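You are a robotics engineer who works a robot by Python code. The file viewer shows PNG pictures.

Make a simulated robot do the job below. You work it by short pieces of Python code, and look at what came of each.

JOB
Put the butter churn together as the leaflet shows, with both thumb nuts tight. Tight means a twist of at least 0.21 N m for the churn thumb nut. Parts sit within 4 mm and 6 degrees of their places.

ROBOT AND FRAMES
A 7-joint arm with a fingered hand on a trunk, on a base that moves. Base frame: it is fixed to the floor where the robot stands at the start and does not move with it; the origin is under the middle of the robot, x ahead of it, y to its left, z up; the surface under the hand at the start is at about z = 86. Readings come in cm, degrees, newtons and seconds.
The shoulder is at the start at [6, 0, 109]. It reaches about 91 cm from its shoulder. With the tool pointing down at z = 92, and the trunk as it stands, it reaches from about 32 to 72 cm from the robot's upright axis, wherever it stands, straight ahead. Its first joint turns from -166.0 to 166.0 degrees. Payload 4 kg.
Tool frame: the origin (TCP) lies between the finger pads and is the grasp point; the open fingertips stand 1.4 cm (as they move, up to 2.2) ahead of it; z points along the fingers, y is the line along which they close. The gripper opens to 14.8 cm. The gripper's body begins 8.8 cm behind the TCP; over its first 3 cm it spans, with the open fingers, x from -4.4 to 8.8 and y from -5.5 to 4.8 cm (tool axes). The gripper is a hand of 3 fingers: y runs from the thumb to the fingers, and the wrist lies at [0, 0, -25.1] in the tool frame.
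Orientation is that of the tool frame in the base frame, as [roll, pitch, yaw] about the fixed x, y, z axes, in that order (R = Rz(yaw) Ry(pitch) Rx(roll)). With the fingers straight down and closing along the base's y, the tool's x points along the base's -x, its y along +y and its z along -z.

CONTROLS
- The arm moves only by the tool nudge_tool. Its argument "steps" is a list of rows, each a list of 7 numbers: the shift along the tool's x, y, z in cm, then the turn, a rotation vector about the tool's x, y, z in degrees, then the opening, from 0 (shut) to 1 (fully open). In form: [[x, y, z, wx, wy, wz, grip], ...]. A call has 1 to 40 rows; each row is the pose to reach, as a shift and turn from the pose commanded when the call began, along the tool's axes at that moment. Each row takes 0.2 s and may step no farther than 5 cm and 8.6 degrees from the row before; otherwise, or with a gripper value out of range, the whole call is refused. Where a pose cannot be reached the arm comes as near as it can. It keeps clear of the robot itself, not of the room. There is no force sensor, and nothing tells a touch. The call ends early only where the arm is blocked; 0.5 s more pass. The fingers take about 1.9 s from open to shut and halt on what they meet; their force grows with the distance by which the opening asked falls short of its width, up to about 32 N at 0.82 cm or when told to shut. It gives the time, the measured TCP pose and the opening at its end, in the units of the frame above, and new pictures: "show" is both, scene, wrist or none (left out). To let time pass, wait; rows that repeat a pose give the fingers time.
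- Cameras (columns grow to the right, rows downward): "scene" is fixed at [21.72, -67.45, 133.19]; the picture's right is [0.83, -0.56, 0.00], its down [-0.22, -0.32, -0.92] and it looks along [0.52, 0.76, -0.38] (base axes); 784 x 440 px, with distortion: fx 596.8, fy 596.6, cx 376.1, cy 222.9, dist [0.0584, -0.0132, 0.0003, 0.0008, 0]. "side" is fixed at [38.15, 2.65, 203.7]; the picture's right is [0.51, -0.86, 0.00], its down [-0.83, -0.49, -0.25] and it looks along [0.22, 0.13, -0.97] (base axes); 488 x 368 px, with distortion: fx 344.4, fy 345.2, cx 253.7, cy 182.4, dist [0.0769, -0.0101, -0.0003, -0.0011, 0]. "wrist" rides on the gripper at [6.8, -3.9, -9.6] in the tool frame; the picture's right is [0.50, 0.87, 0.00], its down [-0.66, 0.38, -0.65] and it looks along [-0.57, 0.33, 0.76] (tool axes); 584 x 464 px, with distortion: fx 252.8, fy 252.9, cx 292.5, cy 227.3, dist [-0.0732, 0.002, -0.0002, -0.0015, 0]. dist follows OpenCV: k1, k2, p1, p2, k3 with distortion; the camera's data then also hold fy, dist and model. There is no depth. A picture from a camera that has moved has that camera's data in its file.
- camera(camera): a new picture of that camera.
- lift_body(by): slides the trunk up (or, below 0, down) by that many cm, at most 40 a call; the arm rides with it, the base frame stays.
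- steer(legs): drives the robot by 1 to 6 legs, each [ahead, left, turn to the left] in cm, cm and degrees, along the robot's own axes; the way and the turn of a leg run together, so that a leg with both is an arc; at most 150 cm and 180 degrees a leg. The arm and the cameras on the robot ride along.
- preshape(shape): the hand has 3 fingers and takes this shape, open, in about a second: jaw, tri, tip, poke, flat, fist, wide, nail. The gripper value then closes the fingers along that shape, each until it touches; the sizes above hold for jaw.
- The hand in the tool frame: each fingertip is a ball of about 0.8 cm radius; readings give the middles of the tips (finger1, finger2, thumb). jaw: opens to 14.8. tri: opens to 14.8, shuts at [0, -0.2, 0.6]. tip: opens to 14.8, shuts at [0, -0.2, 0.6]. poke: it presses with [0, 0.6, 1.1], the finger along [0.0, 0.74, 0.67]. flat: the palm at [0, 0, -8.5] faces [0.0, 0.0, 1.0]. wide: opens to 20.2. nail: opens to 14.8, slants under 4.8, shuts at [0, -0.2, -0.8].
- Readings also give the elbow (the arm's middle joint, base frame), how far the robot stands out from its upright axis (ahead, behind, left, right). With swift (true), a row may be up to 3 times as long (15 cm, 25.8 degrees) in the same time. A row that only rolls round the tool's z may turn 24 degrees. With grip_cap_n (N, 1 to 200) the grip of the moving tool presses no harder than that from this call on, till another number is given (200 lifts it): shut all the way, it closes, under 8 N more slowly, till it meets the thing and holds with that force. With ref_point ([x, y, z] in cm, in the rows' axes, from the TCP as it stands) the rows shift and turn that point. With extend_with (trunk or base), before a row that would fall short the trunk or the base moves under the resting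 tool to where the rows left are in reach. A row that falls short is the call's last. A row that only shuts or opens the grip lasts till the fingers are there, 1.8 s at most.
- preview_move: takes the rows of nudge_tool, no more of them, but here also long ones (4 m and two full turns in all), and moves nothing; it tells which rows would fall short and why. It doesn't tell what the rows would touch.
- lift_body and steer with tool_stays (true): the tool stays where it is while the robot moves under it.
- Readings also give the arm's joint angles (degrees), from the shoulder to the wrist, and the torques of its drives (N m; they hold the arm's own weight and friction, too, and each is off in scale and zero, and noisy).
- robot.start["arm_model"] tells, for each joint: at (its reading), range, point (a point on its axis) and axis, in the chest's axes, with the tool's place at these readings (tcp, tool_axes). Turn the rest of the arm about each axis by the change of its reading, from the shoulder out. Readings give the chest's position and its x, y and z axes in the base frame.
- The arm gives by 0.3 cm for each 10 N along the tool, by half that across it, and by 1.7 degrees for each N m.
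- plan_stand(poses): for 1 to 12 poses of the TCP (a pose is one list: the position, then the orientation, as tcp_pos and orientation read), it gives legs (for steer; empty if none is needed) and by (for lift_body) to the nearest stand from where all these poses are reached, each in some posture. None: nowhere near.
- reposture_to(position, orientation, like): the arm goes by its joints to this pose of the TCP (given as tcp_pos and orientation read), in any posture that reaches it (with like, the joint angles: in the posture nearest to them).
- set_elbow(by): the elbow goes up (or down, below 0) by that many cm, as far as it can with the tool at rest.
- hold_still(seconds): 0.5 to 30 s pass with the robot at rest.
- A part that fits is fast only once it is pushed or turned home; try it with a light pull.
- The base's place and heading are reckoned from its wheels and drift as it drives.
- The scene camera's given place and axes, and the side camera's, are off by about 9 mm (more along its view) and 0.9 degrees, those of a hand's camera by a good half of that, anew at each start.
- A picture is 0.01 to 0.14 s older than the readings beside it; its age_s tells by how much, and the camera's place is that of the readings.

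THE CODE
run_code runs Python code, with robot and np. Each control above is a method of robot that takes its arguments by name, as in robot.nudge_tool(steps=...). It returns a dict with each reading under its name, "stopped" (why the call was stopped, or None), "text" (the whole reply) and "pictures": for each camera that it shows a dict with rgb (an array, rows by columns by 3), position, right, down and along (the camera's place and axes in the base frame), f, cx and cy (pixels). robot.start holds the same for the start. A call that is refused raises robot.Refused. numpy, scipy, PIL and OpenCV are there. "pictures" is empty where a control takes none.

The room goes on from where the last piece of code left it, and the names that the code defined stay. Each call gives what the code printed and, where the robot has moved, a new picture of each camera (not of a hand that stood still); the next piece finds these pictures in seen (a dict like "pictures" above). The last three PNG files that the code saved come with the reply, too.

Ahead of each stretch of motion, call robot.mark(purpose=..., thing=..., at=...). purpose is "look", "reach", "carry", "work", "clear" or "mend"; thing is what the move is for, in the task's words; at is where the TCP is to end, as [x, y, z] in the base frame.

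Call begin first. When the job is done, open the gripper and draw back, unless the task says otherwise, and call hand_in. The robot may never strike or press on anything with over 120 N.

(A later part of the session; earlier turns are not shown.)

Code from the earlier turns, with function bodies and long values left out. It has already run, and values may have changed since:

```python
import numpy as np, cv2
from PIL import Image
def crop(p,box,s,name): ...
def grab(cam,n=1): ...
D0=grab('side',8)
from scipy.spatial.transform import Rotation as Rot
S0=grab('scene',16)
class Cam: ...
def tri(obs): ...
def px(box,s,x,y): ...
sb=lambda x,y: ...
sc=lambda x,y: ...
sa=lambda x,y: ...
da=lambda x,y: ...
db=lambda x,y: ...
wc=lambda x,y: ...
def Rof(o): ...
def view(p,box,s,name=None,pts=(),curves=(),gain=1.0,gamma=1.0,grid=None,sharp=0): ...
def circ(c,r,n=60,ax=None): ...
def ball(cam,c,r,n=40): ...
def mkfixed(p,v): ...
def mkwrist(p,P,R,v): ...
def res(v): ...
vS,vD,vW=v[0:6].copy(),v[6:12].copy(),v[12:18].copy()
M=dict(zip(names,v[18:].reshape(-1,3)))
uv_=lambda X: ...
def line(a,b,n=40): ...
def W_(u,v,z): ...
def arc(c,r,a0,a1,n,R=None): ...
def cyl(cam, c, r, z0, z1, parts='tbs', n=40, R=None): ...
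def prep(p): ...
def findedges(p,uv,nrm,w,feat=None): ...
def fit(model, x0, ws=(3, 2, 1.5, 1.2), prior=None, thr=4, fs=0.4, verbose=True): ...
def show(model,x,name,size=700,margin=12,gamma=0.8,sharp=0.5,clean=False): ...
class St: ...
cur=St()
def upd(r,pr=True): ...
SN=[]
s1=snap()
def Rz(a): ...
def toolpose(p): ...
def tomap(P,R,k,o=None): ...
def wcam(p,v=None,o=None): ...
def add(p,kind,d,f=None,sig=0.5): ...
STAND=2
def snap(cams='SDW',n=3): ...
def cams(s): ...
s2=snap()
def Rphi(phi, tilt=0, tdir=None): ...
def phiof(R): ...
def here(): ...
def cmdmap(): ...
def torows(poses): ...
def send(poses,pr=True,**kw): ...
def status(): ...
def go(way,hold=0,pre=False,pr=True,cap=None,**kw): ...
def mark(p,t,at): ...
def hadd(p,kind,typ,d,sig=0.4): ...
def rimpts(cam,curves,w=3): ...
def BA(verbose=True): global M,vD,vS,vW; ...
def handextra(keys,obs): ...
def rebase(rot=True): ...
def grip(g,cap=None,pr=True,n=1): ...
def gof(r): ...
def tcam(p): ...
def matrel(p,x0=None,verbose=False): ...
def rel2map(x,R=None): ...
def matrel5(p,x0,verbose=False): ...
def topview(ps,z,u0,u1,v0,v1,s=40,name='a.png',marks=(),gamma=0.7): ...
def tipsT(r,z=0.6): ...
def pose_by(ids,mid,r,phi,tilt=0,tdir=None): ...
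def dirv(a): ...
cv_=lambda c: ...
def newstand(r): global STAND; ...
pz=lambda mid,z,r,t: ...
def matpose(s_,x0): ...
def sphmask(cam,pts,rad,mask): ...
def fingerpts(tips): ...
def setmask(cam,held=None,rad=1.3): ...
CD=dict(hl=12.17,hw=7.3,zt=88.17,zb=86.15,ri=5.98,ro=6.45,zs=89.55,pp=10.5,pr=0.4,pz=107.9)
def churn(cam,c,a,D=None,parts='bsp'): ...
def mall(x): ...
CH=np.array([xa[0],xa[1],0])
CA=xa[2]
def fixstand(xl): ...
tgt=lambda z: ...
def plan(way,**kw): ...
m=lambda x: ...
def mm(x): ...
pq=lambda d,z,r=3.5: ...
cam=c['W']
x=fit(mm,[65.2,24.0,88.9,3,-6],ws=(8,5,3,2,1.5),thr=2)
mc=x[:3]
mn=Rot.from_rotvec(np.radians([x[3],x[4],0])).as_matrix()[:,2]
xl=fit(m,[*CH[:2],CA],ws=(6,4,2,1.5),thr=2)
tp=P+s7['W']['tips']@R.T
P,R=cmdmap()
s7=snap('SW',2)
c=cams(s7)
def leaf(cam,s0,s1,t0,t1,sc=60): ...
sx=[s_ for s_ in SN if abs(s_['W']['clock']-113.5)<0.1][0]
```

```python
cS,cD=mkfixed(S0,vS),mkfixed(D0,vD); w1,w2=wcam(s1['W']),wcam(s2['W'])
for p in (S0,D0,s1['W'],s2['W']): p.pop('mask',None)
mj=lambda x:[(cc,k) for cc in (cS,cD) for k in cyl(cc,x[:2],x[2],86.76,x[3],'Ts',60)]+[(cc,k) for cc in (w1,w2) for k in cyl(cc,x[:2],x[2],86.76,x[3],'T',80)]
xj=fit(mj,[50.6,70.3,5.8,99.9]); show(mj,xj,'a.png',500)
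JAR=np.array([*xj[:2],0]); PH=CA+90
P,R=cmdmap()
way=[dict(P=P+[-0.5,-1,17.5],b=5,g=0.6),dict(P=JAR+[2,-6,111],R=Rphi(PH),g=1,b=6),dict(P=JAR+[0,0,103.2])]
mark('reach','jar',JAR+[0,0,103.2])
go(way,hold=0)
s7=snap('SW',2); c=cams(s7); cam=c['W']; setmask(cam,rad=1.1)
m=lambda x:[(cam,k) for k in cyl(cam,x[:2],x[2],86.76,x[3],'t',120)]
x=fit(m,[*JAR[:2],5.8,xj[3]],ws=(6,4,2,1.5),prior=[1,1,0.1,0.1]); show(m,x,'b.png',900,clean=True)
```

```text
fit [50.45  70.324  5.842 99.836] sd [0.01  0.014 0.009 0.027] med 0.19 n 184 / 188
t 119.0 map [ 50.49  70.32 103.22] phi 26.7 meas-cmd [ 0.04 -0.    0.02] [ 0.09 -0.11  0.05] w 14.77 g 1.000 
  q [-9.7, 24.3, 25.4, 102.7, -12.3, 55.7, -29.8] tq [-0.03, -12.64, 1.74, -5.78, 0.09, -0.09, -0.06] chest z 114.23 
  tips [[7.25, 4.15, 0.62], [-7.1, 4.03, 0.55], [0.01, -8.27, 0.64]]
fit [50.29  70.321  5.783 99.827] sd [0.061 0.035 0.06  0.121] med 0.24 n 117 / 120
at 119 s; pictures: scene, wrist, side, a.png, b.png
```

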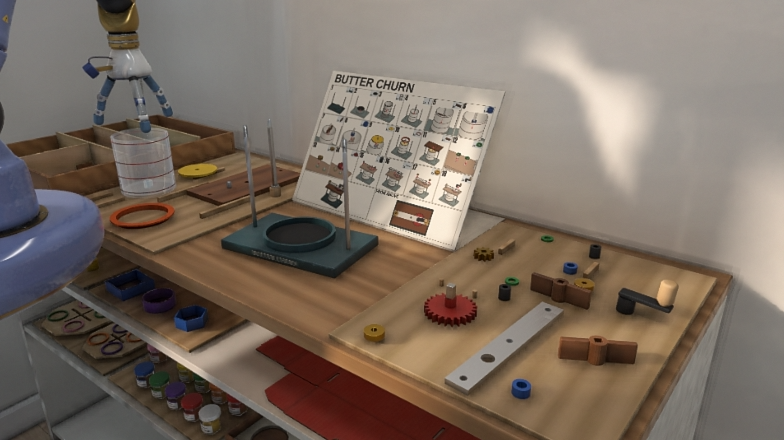

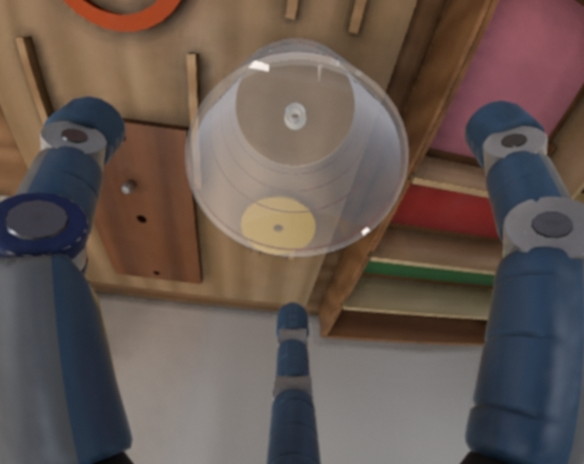

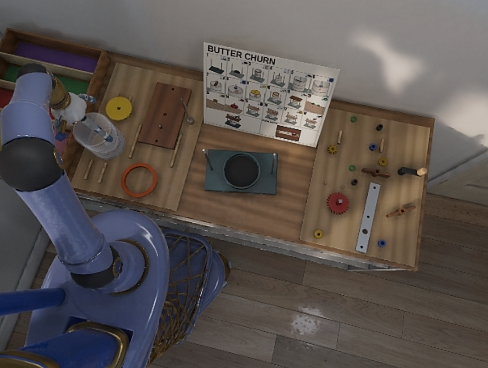

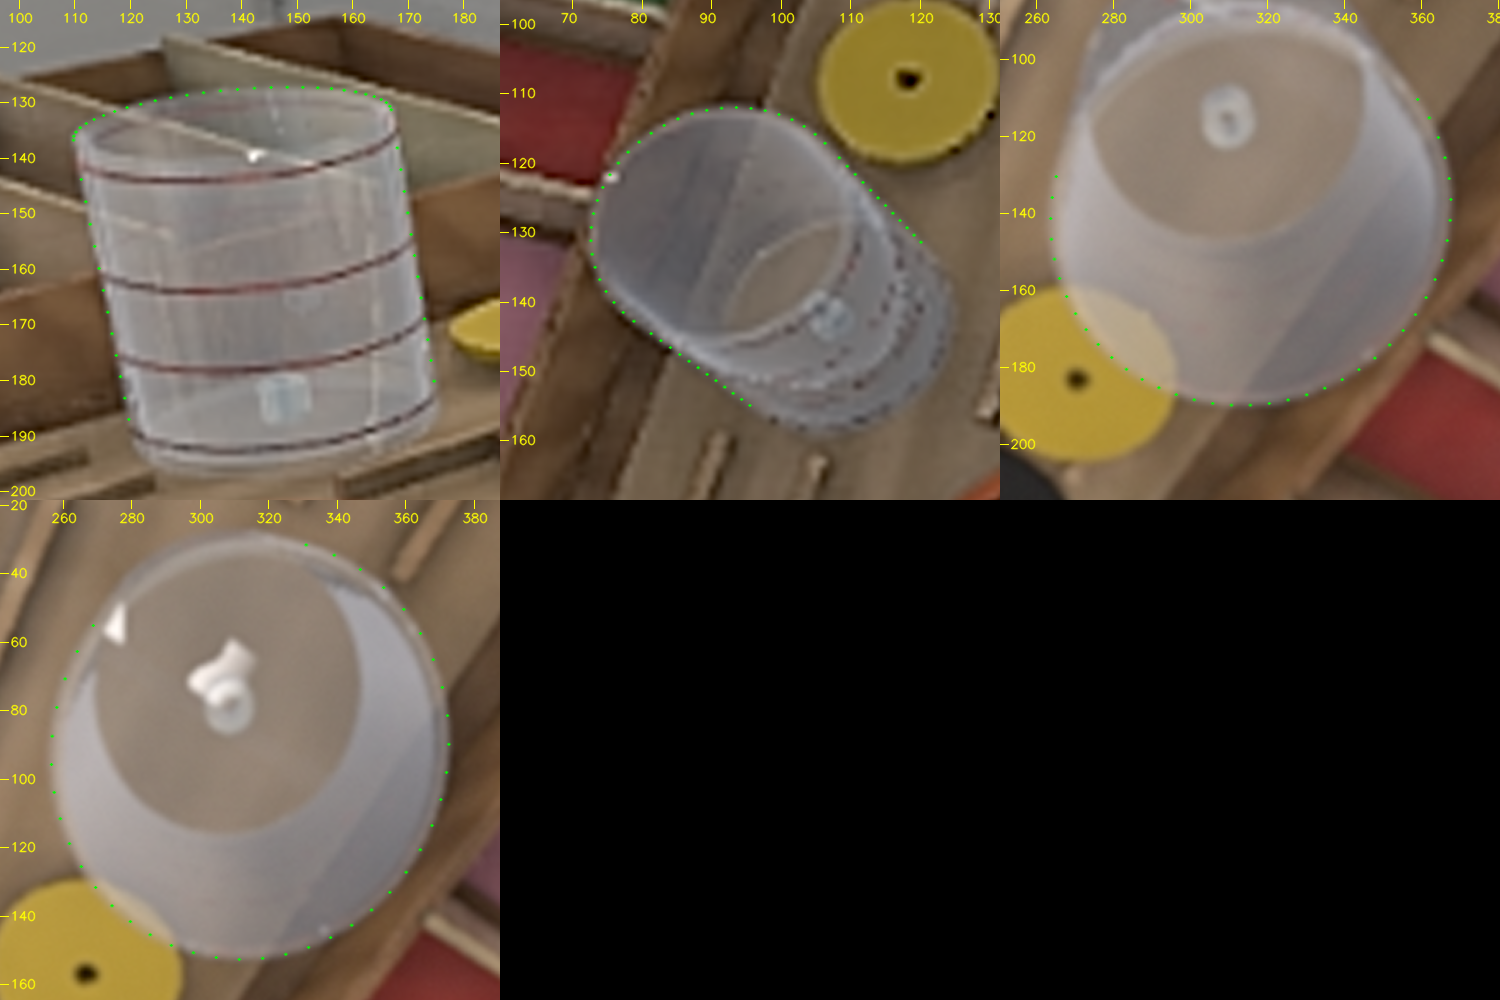

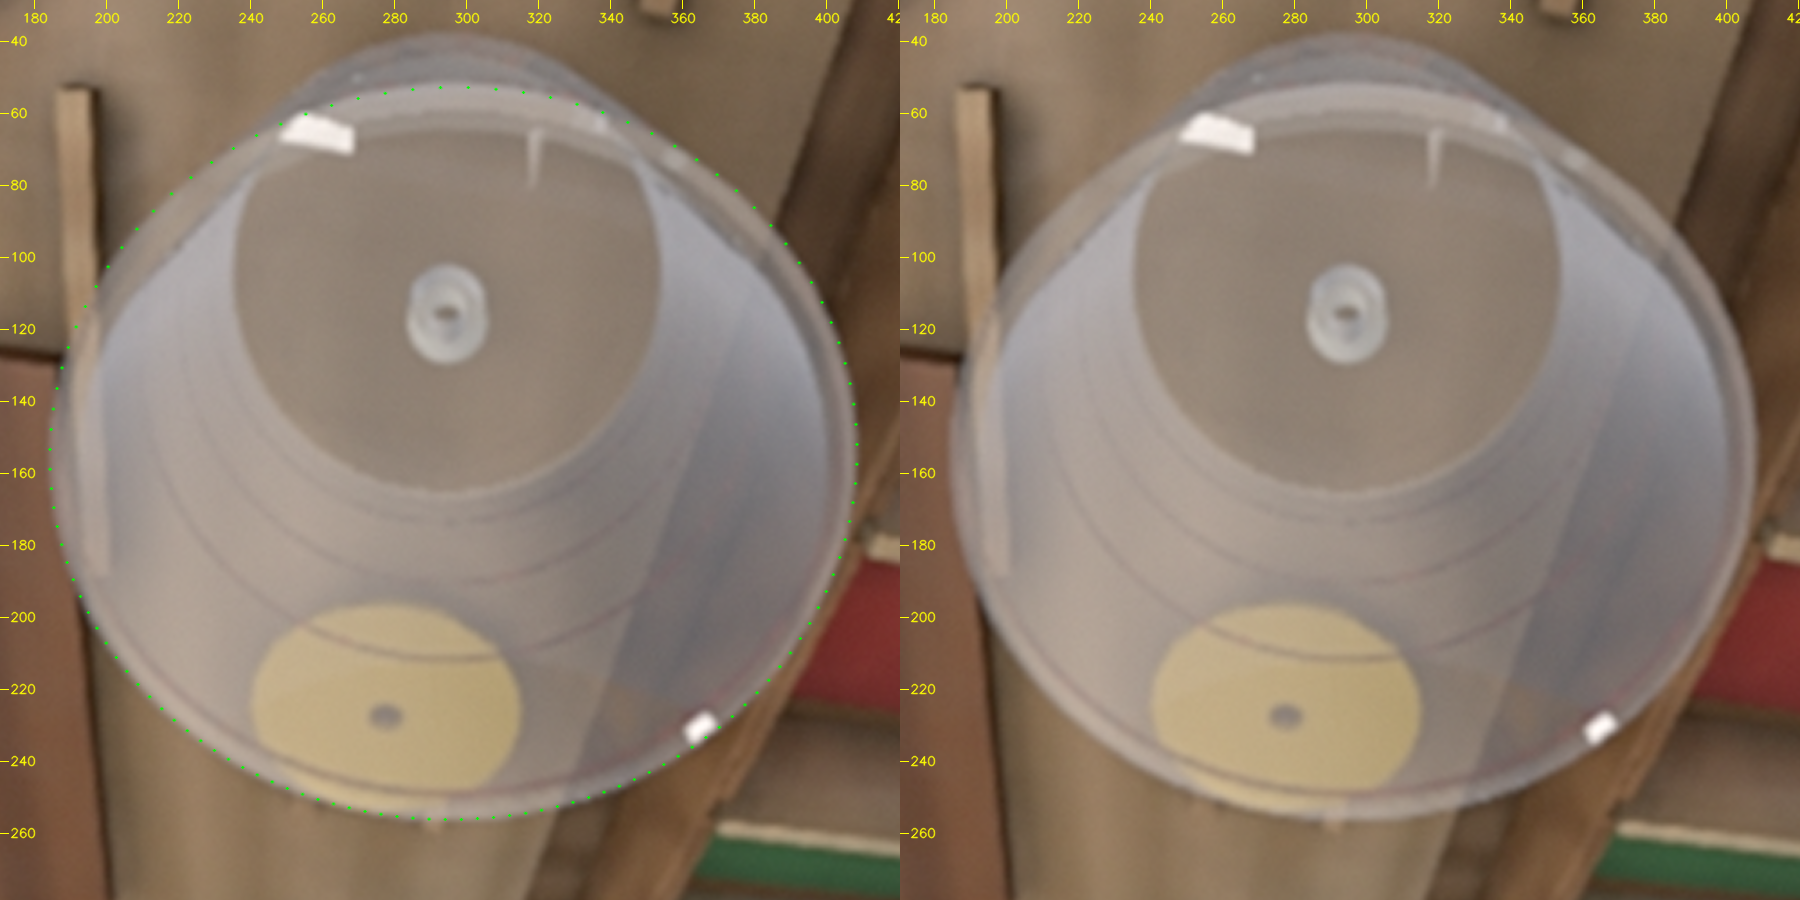

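```python
JAR=np.array([*x[:2],0]); off=(here()[0]+tomap(cur.P,cur.R,STAND)[0])/2-cmdmap()[0]; off2=here()[0]-cmdmap()[0]; print(off,off2)
mark('reach','jar',JAR+[0,0,97.3])
go([dict(P=JAR-off2*[1,1,0]+[0,0,97.3],g=0.92,v=2)],pr=False)
grip(0,20,n=2)
s8=snap('W',1)
mark('carry','jar',JAR+[0,0,101.5])
go([dict(P=cmdmap()[0]+[0,0,4.2],v=1.5)])
s7=snap('SW',2); c=cams(s7); cam=c['W']; setmask(cam,rad=1.1); P,R=here()
m=lambda x:[(cam,k) for k in cyl(cam,x[:2],5.78,86.76,x[2],'t',120)]
x=fit(m,[*P[:2],P[2]+2.5],ws=(6,4,2,1.5)); show(m,x,'b.png',900,clean=False); print(x-P)
```

```text
[ 0.065 -0.008  0.024] [ 0.093 -0.013  0.028]
t 122.4 map [50.26 70.33 97.27] phi 26.6 meas-cmd [ 0.06 -0.   -0.03] [ 0.1  -0.01 -0.05] w 10.97 g 0.000 
  q [-11.8, 29.6, 23.4, 106.7, -15.5, 46.7, -26.8] tq [0.28, -13.39, 1.46, -4.92, -0.02, 0.11, -0.06] chest z 114.23 
  tips [[5.39, 2.98, 0.52], [-5.64, 3.18, 0.63], [0.03, -6.42, 0.61]]
t 123.6 map [ 50.18  70.25 101.5 ] phi 26.7 meas-cmd [-0.02 -0.08  0.  ] [0.11 0.19 0.05] w 10.91 g 0.000 
  q [-10.4, 25.4, 24.9, 104.5, -13.0, 52.8, -28.9] tq [-0.69, -15.14, 1.89, -8.18, -0.03, -0.01, -0.01] chest z 114.23 
  tips [[5.39, 2.98, 0.52], [-5.53, 3.29, 0.56], [0.03, -6.42, 0.61]]
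fit [ 50.268  70.293 104.156] sd [0.006 0.007 0.006] med 0.47 n 77 / 120
[ 0.01  -0.159  2.518]
at 124 s; pictures: scene, wrist, side, b.png
```

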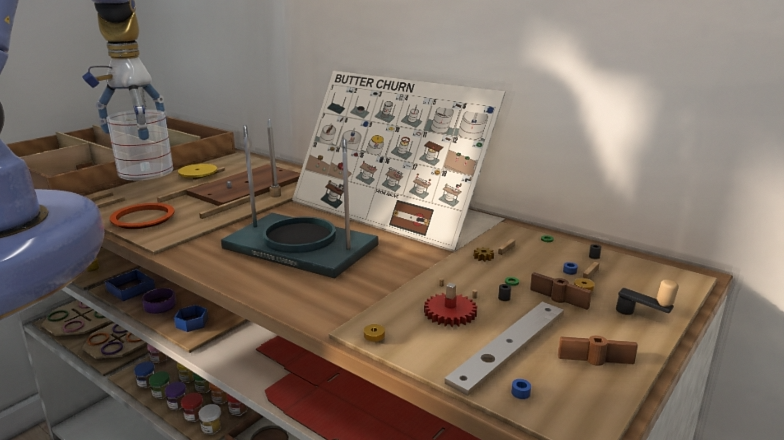

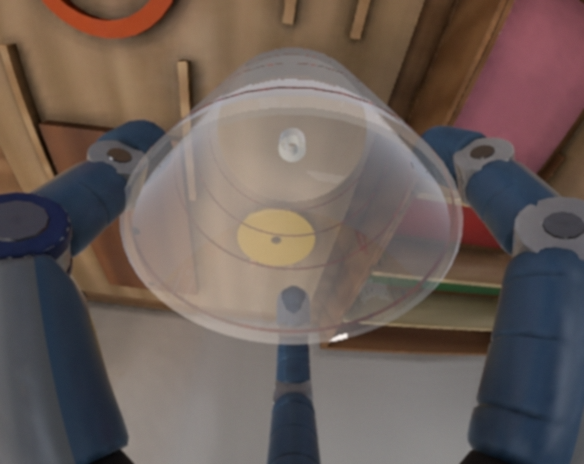

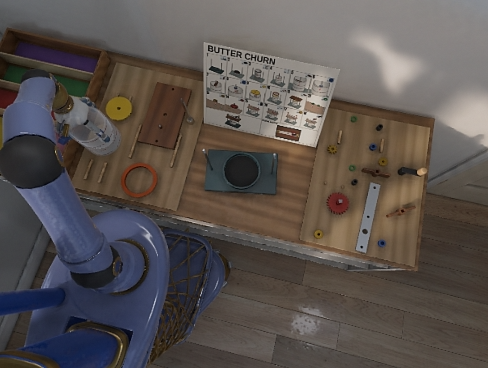

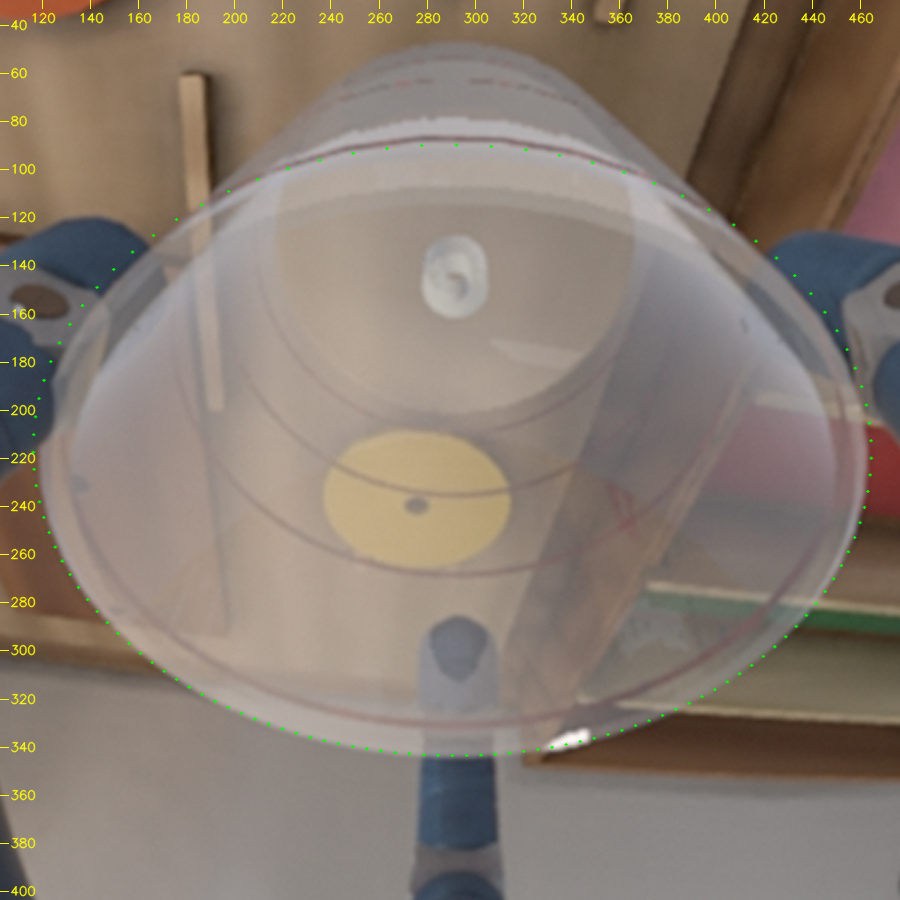

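```python
def L(x,y,z): return CH+Rz(CA)@np.array([x,y,z])
way=[dict(P=L(-13,-12,102),b=8),dict(P=L(0,-12,102),b=6),dict(P=L(0,0,101.6))]
go(way,pre=True,v=3.5,acc=0.9)
ps=plan(way,v=3.5,acc=0.9); pl=L(-10.4,0,0)
print('least gap to the left post',min(np.linalg.norm((P+R@f)[:2]-pl[:2])-1.1 for P,R,g in ps for f in fingerpts(tipsT(6.35))),min(np.linalg.norm(P[:2]-pl[:2])-5.8 for P,R,g in ps))
```

```text
22 every row is in reach
fingertips at the last pose, as now bent (base frame): [[60.6, 28.4, 101.1], [71.4, 28.0, 101.1], [65.4, 18.7, 101.1]]
least gap to the left post 3.5729093994877874 4.600000000000002
at 124 s; pictures: scene, wrist, side
```

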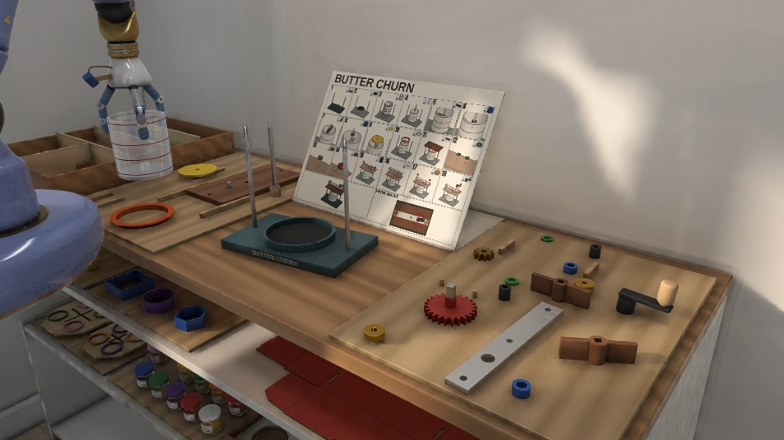

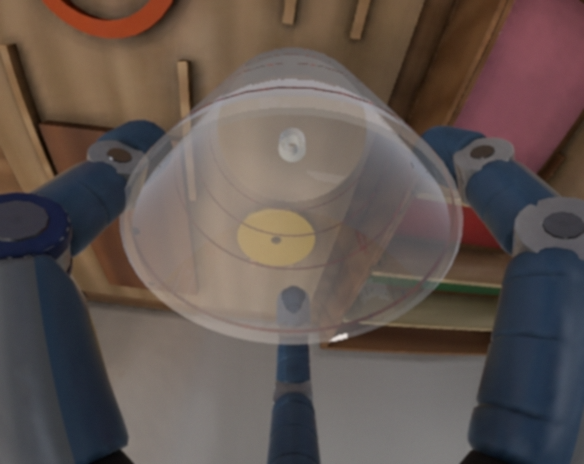

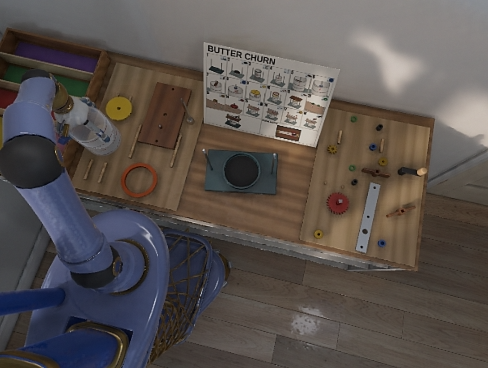

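```python
def jarrel(p,x0,name=None):
    cam=tcam(p); sv=(p['P2'],p['R2'],p['stand']); mk=np.zeros(p['rgb'].shape[:2],np.uint8); p.pop('mask',None)
    def mm(x):
        R=Rot.from_rotvec(np.radians([x[3],x[4],0])).as_matrix(); o=cyl(cam,x[:3],5.76,-13.05,0,'Tb',120,R)[:1]
        o=[arc(x[:3],5.76,-2.1,2.1,70,R)]
        o+=[arc(x[:3]+R[:,2]*-13.05,5.76,np.pi-0.5,np.pi+0.5,16,R)]
        o+=cyl(cam,x[:3],1.02,-12.45,-10.85,'Tb',30,R)
        return [(cam,k) for k in o]
    x=fit(mm,x0,ws=(4,3,2,1.5))
    if name: show(mm,x,name,900)
    return x
xa_=jarrel(s8['W'],[0,0,2.5,0,0]); xb_=jarrel(s7['W'],xa_,'a.png')
```

```text
fit [ 0.019 -0.132  2.542  0.079 -0.393] sd [0.019 0.009 0.004 0.093 0.109] med 0.18 n 103 / 116
fit [ 0.004 -0.146  2.504  0.118 -0.328] sd [0.024 0.01  0.004 0.102 0.126] med 0.19 n 99 / 116
at 124 s; pictures: a.png
```

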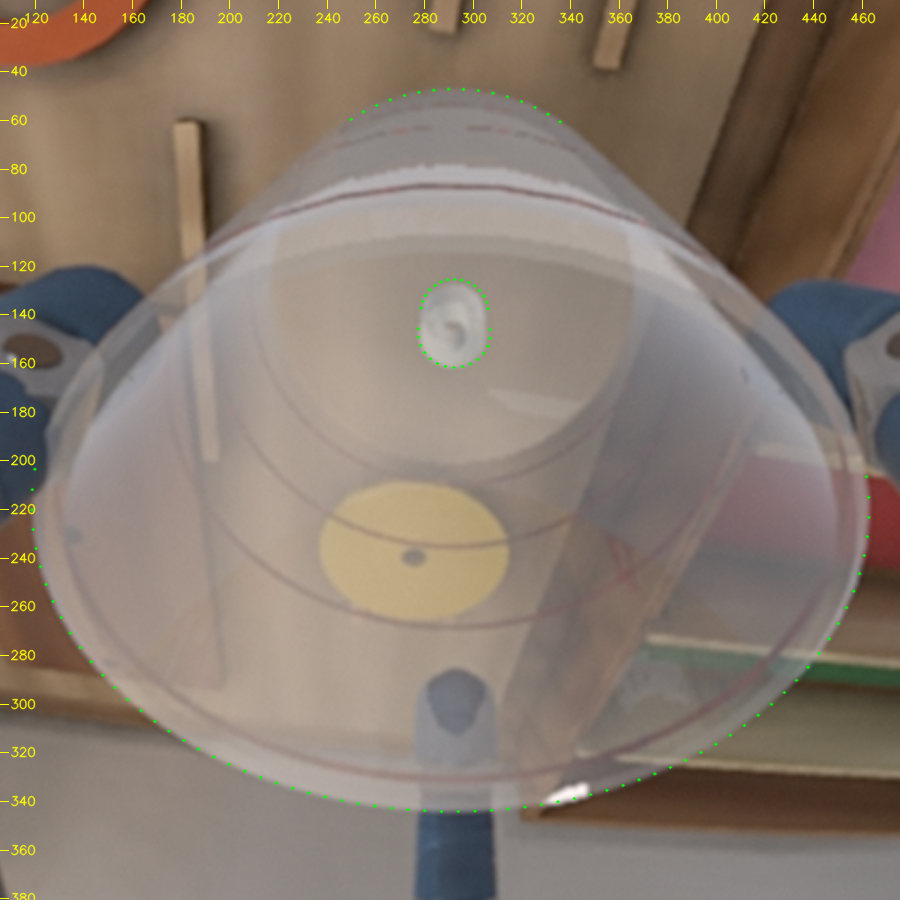

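```python
mark('carry','jar',L(0,0,98.9))
go(way,v=3.5,acc=0.9)
s=snap(); c=cams(s)
xj=jarrel(s['W'],[0,-0.14,2.51,0,0],'a.png')
print(here())
```

```text
t 129.2 map [ 65.31  23.96 101.74] phi 26.7 meas-cmd [ 0.03 -0.13  0.14] [0.11 0.19 0.05] w 10.9 g 0.000 
  q [35.4, 27.8, 2.4, 97.3, -1.3, 55.0, -102.5] tq [0.1, -16.73, 0.14, -8.3, 0.03, 0.07, -0.05] chest z 114.27 
  tips [[5.22, 2.96, 0.6], [-5.55, 3.25, 0.54], [0.03, -6.42, 0.61]]
fit [ 0.144 -0.151  2.477 -0.443  0.387] sd [0.021 0.01  0.005 0.101 0.106] med 0.23 n 93 / 116
(array([ 65.25 ,  24.015, 101.651]), array([[-0.998,  0.057, -0.002],
       [ 0.057,  0.998,  0.002],
       [ 0.002,  0.002, -1.   ]]))
at 129 s; pictures: scene, wrist, side, a.png
```

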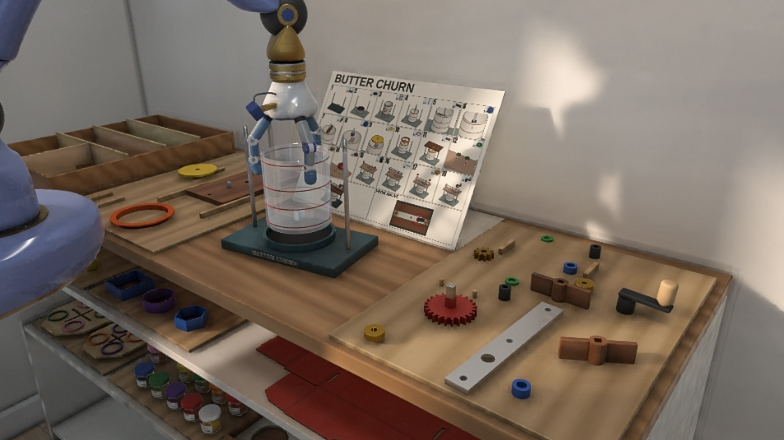

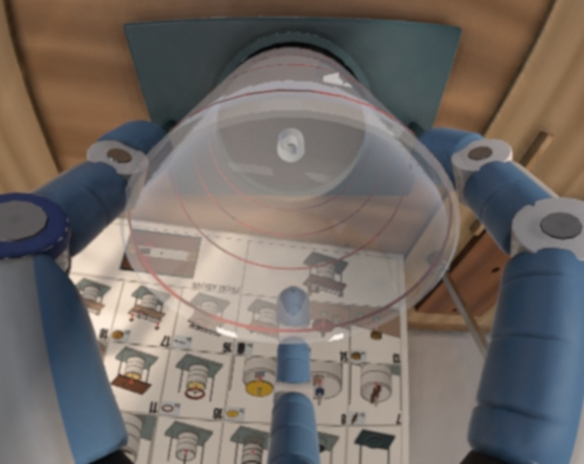

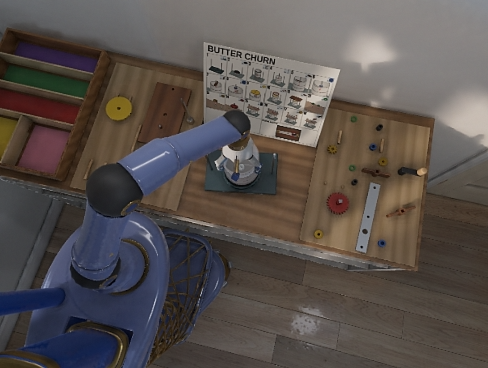

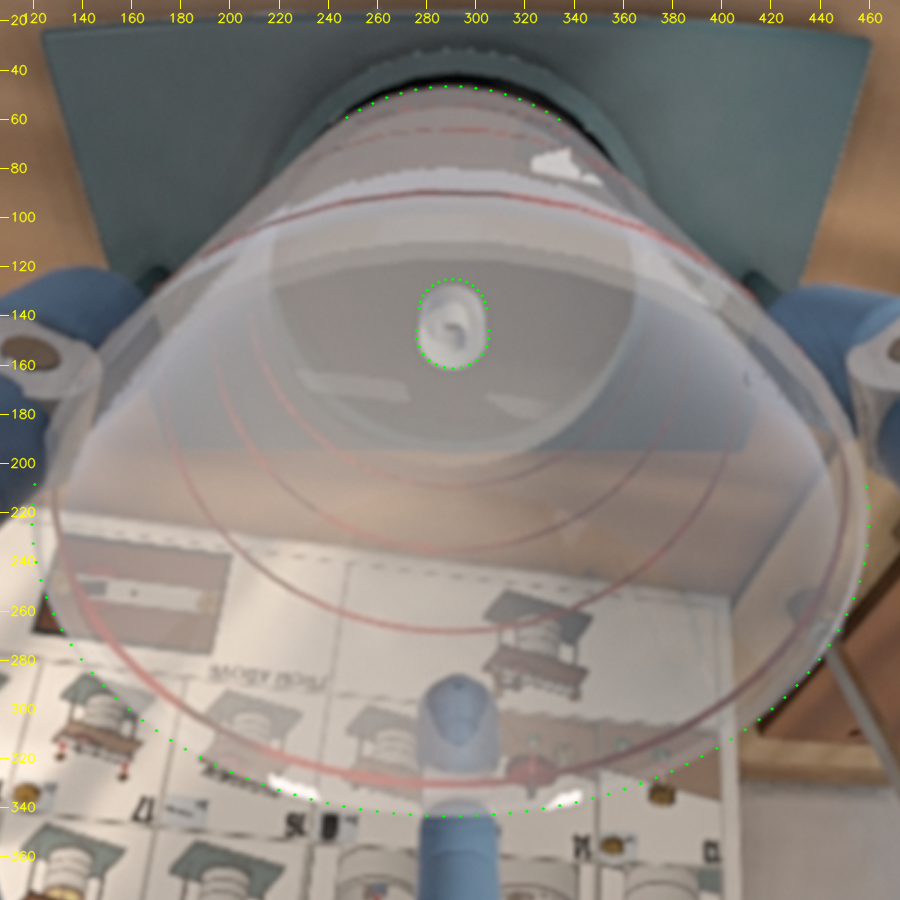

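```python
P,R=here()
for k in 'WS': setmask(c[k])
def mm(x):
    o=[(c['W'],k) for k in churn(c['W'],x[:2],x[2],parts='b')]
    d=c['W'].pos-np.array([x[0],x[1],0]); a=np.arctan2(d[1],d[0])
    o+=[(c['W'],arc([x[0],x[1],CD['zs']],CD['ri'],a-0.7,a+0.7,20)),(c['W'],arc([x[0],x[1],CD['zs']],CD['ro'],a-0.7,a+0.7,20)),(c['W'],arc([x[0],x[1],CD['zs']],CD['ri'],a+np.pi-1.2,a+np.pi+1.2,30)),(c['W'],arc([x[0],x[1],CD['zs']],CD['ro'],a+np.pi-1.2,a+np.pi+1.2,30))]
    return o
xl=fit(mm,[CH[0],CH[1],CA],ws=(4,3,2,1.5)); show(mm,xl,'a.png',900)
Rj=Rot.from_rotvec(np.radians([xj[3],xj[4],0])).as_matrix()
jb=P+rel2map(xj[:3]-13.05*Rj[:,2],R); jt=P+rel2map(xj[:3],R)
print('jar bottom',jb,'top',jt,'churn',xl, 'd local',Rz(-CA)@(jb-[xl[0],xl[1],0]))
def ms(x): return [(c['S'],k) for k in cyl(c['S'],x[:2],5.77,x[2],x[2]+13.05,'bs',60)]
xs=fit(ms,jb,ws=(3,2,1.5)); 
def ms2(x): return [(c['S'],k) for k in churn(c['S'],x[:2],x[2],parts='bs')]
xs2=fit(ms2,[CH[0],CH[1],CA]); show(lambda x:ms(xs)+ms2(xs2),0,'b.png',900)
```

```text
fit [ 65.35   23.967 -62.928] sd [0.007 0.011 0.078] med 0.21 n 130 / 212
jar bottom [65.388 23.839 91.078] top [ 65.452  23.939 104.128] churn [ 65.35   23.967 -62.928] d local [ 0.131 -0.023 91.078]
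fit [65.022 23.214 91.726] sd [0.17  0.361 0.182] med 0.2 n 48 / 54
fit [ 65.251  24.106 -63.269] sd [0.016 0.017 0.154] med 0.11 n 185 / 212
at 129 s; pictures: a.png, b.png
```

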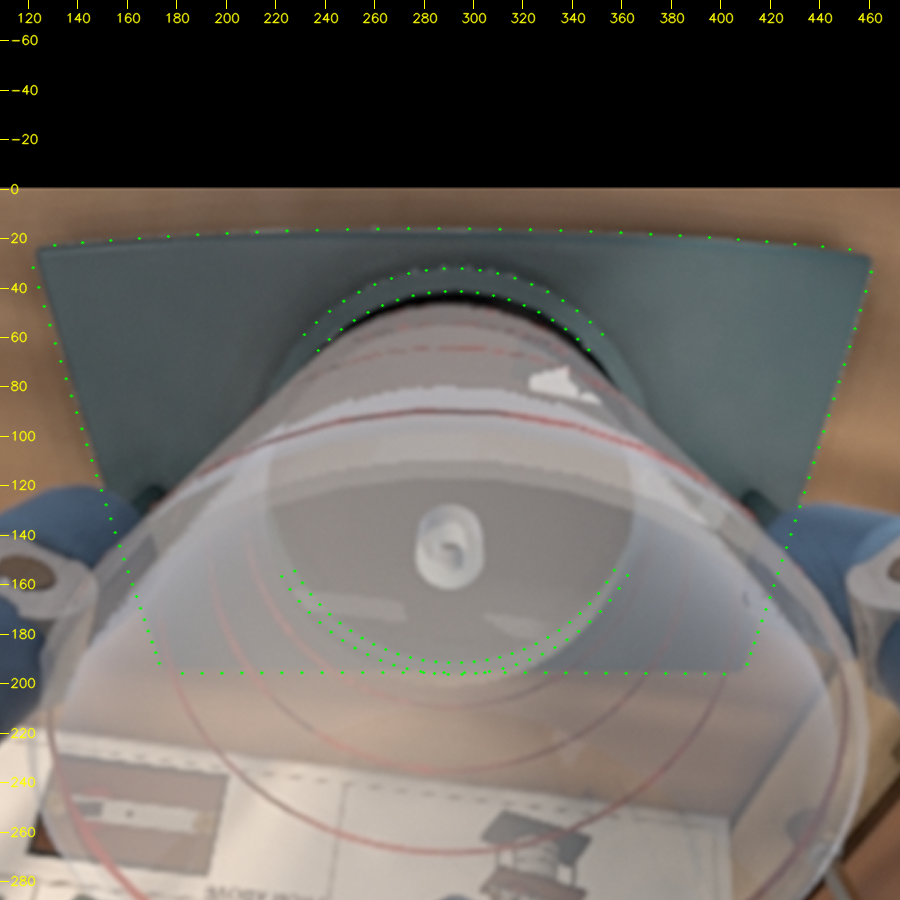

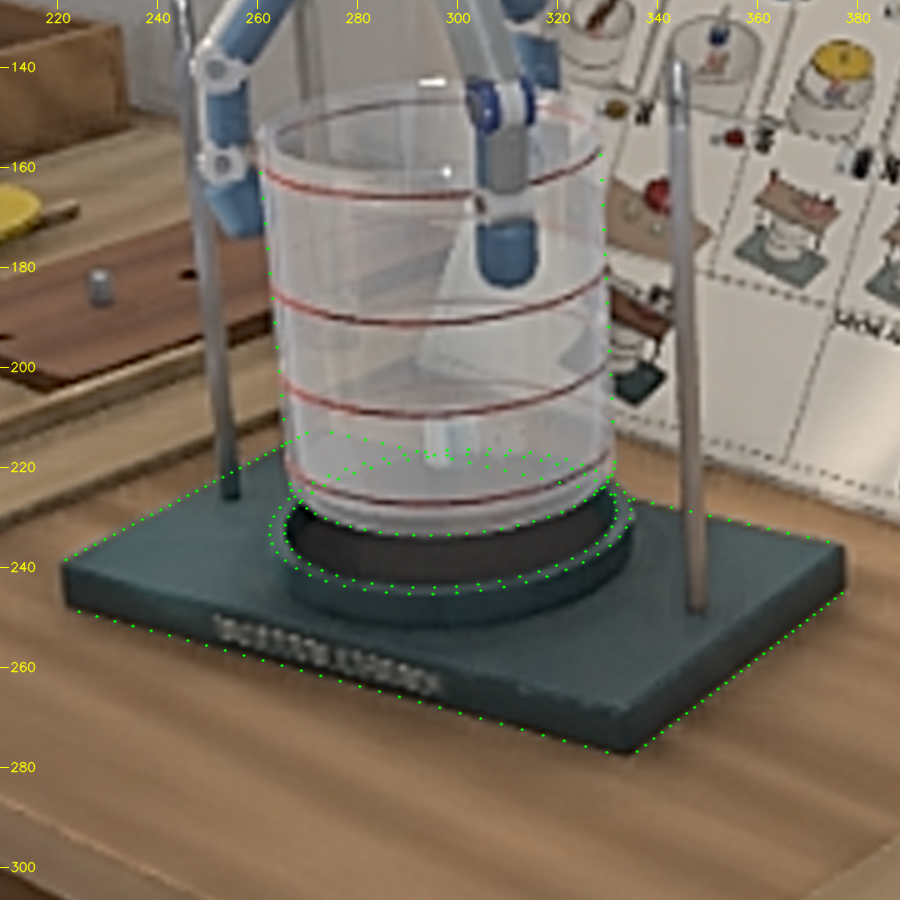

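```python
Pc,Rc=cmdmap()
d=np.array([xl[0]-jb[0],xl[1]-jb[1],0])
dz=88.42-jb[2]
go([dict(P=Pc+d+[0,0,-0.9],b=0.3),dict(P=Pc+d+[0,0,dz],v=0.6)],v=0.8,acc=0.4)
s=snap(); c=cams(s)
xj=jarrel(s['W'],xj,'a.png'); print(here()[0])
view(s['S'],(230,120,370,280),6,'b.png')
```

```text
t 130.5 map [65.15 24.16 99.09] phi 26.7 meas-cmd [-0.09 -0.05  0.15] [0.11 0.19 0.05] w 10.9 g 0.000 
  q [35.3, 30.0, 2.4, 99.1, -1.4, 51.1, -102.2] tq [0.14, -17.36, 0.24, -7.64, -0.02, -0.12, -0.05] chest z 114.27 
  tips [[5.22, 2.96, 0.6], [-5.55, 3.25, 0.54], [0.03, -6.42, 0.61]]
fit [ 0.122 -0.173  2.474 -0.274  0.265] sd [0.024 0.011 0.005 0.11  0.123] med 0.26 n 97 / 116
[65.24  24.139 98.993]
at 130 s; pictures: scene, wrist, side, a.png, b.png
```

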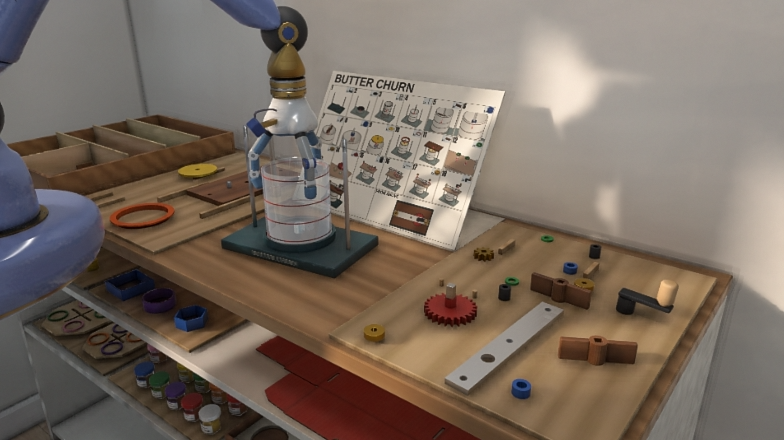

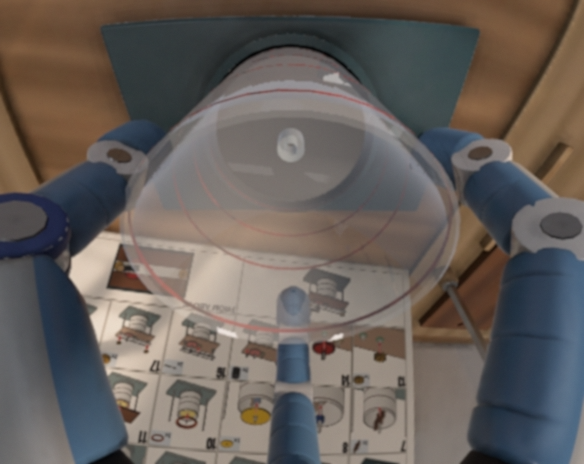

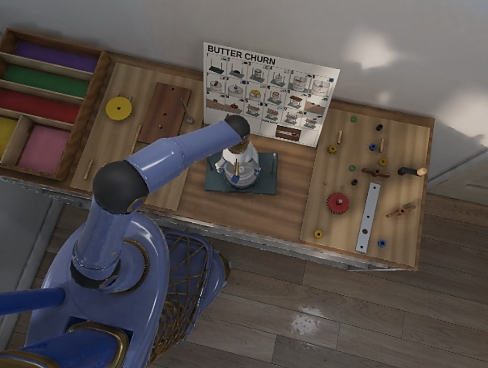

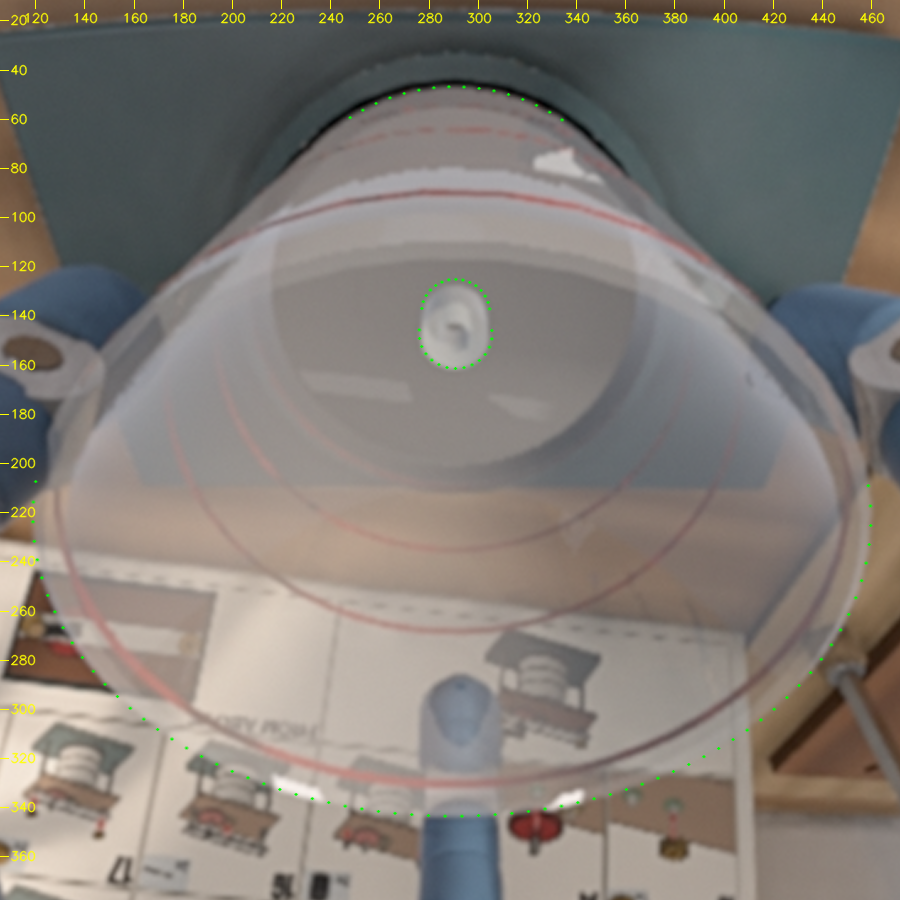

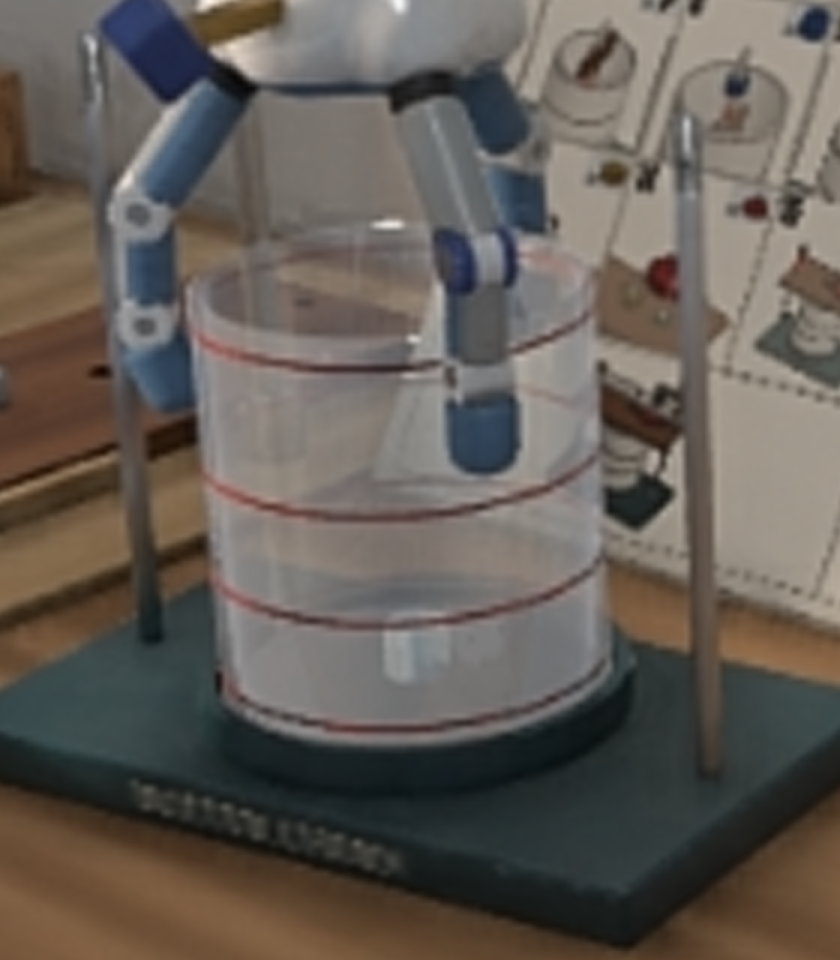

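```python
Pc,Rc=cmdmap()
send([(Pc+[0,0,-0.12],Rc,0),(Pc+[0,0,-0.25],Rc,0)])
s=snap(); c=cams(s)
xj=jarrel(s['W'],xj); print(here()[0])
# views of the shaft in earlier pictures
T=M['shaft_t']; Fb=M['shaft_f']
cand=[]
for i,o in enumerate(SN):
    for k,p in o.items():
        cm=cams({k:p})[k]
        if (T-cm.pos)@cm.R[2]<3: continue
        a,b=cm.proj(T),cm.proj(Fb); h,w=p['rgb'].shape[:2]
        if k=='W' and 0<b[0]<w and 0<b[1]<h: cand.append((i,k,np.round(a),np.round(b),round(np.linalg.norm(T-cm.pos),1),round(np.linalg.norm(Fb-cm.pos),1)))
for q in cand: print(q)
```

```text
t 131.0 map [65.18 24.09 98.87] phi 26.6 meas-cmd [-0.06 -0.12  0.18] [ 0.09 -0.11 -0.05] w 10.89 g 0.000 
  q [35.3, 30.0, 2.5, 99.3, -1.4, 50.7, -102.3] tq [-0.25, -15.23, 0.84, -7.0, 0.14, 0.01, -0.09] chest z 114.28 
  tips [[5.22, 2.96, 0.6], [-5.55, 3.25, 0.54], [0.03, -6.42, 0.61]]
fit [ 0.113 -0.176  2.49  -0.236  0.118] sd [0.019 0.009 0.005 0.1   0.104] med 0.24 n 96 / 116
[65.265 24.193 98.996]
(0, 'W', array([404., 341.]), array([385., 283.]), np.float64(60.9), np.float64(68.1))
(1, 'W', array([ 41., 168.]), array([113., 120.]), np.float64(37.8), np.float64(48.6))
(2, 'W', array([ 11., 123.]), array([97., 86.]), np.float64(36.9), np.float64(47.9))
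(33, 'W', array([500., 279.]), array([440., 196.]), np.float64(29.9), np.float64(40.0))
(39, 'W', array([-46., 326.]), array([ 59., 214.]), np.float64(33.8), np.float64(39.9))
(40, 'W', array([-72., 385.]), array([ 24., 251.]), np.float64(33.3), np.float64(37.2))
(41, 'W', array([-56., 343.]), array([ 50., 224.]), np.float64(33.8), np.float64(39.3))
(42, 'W', array([506., 393.]), array([442., 269.]), np.float64(32.8), np.float64(38.5))
(43, 'W', array([519., 424.]), array([450., 285.]), np.float64(32.3), np.float64(37.0))
(44, 'W', array([519., 423.]), array([450., 285.]), np.float64(32.2), np.float64(37.0))
at 131 s; pictures: scene, wrist, side
```

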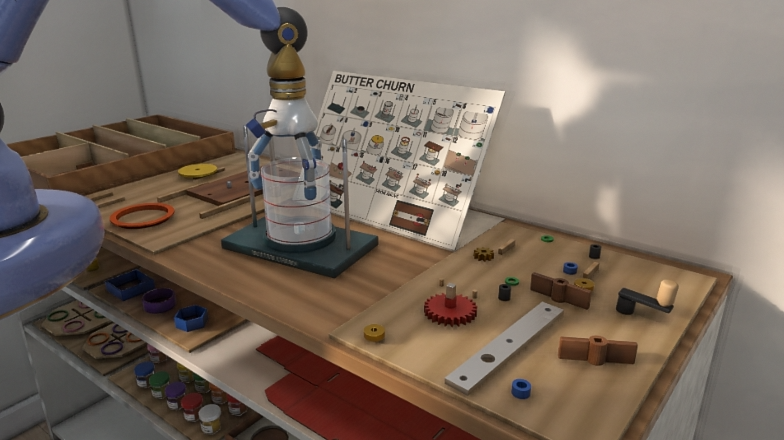

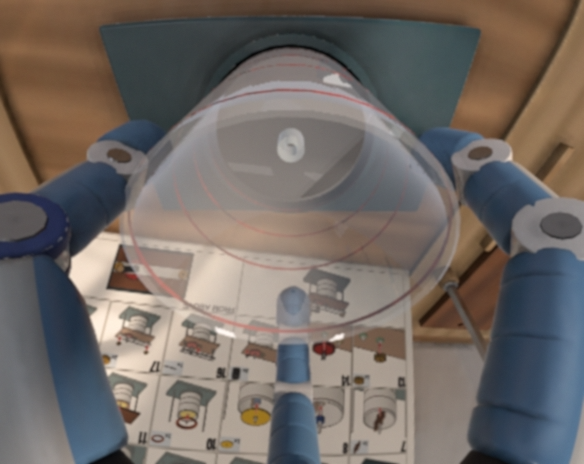

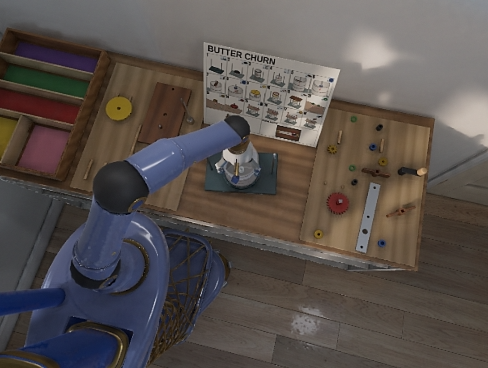

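```python
tiles=[]
for i in (1,33,42,44):
    p=SN[i]['W']; cm=wcam(p); a,b=cm.proj(T),cm.proj(Fb-[0,0,2]); m=(a+b)/2; hw=90
    tiles.append(view(p,(m[0]-55,m[1]-hw,m[0]+55,m[1]+hw),4.5,gamma=0.7,sharp=0.8,grid=20)[:800,:490])
Image.fromarray(np.hstack(tiles)).save('a.png')
cm=mkfixed(S0,vS); a,b=cm.proj(T),cm.proj(Fb-[0,0,2]); m=(a+b)/2
view(S0,(m[0]-40,m[1]-55,m[0]+40,m[1]+55),9,'b.png',gamma=0.7,sharp=0.8,grid=10)
```

```text
at 131 s; pictures: a.png, b.png
```

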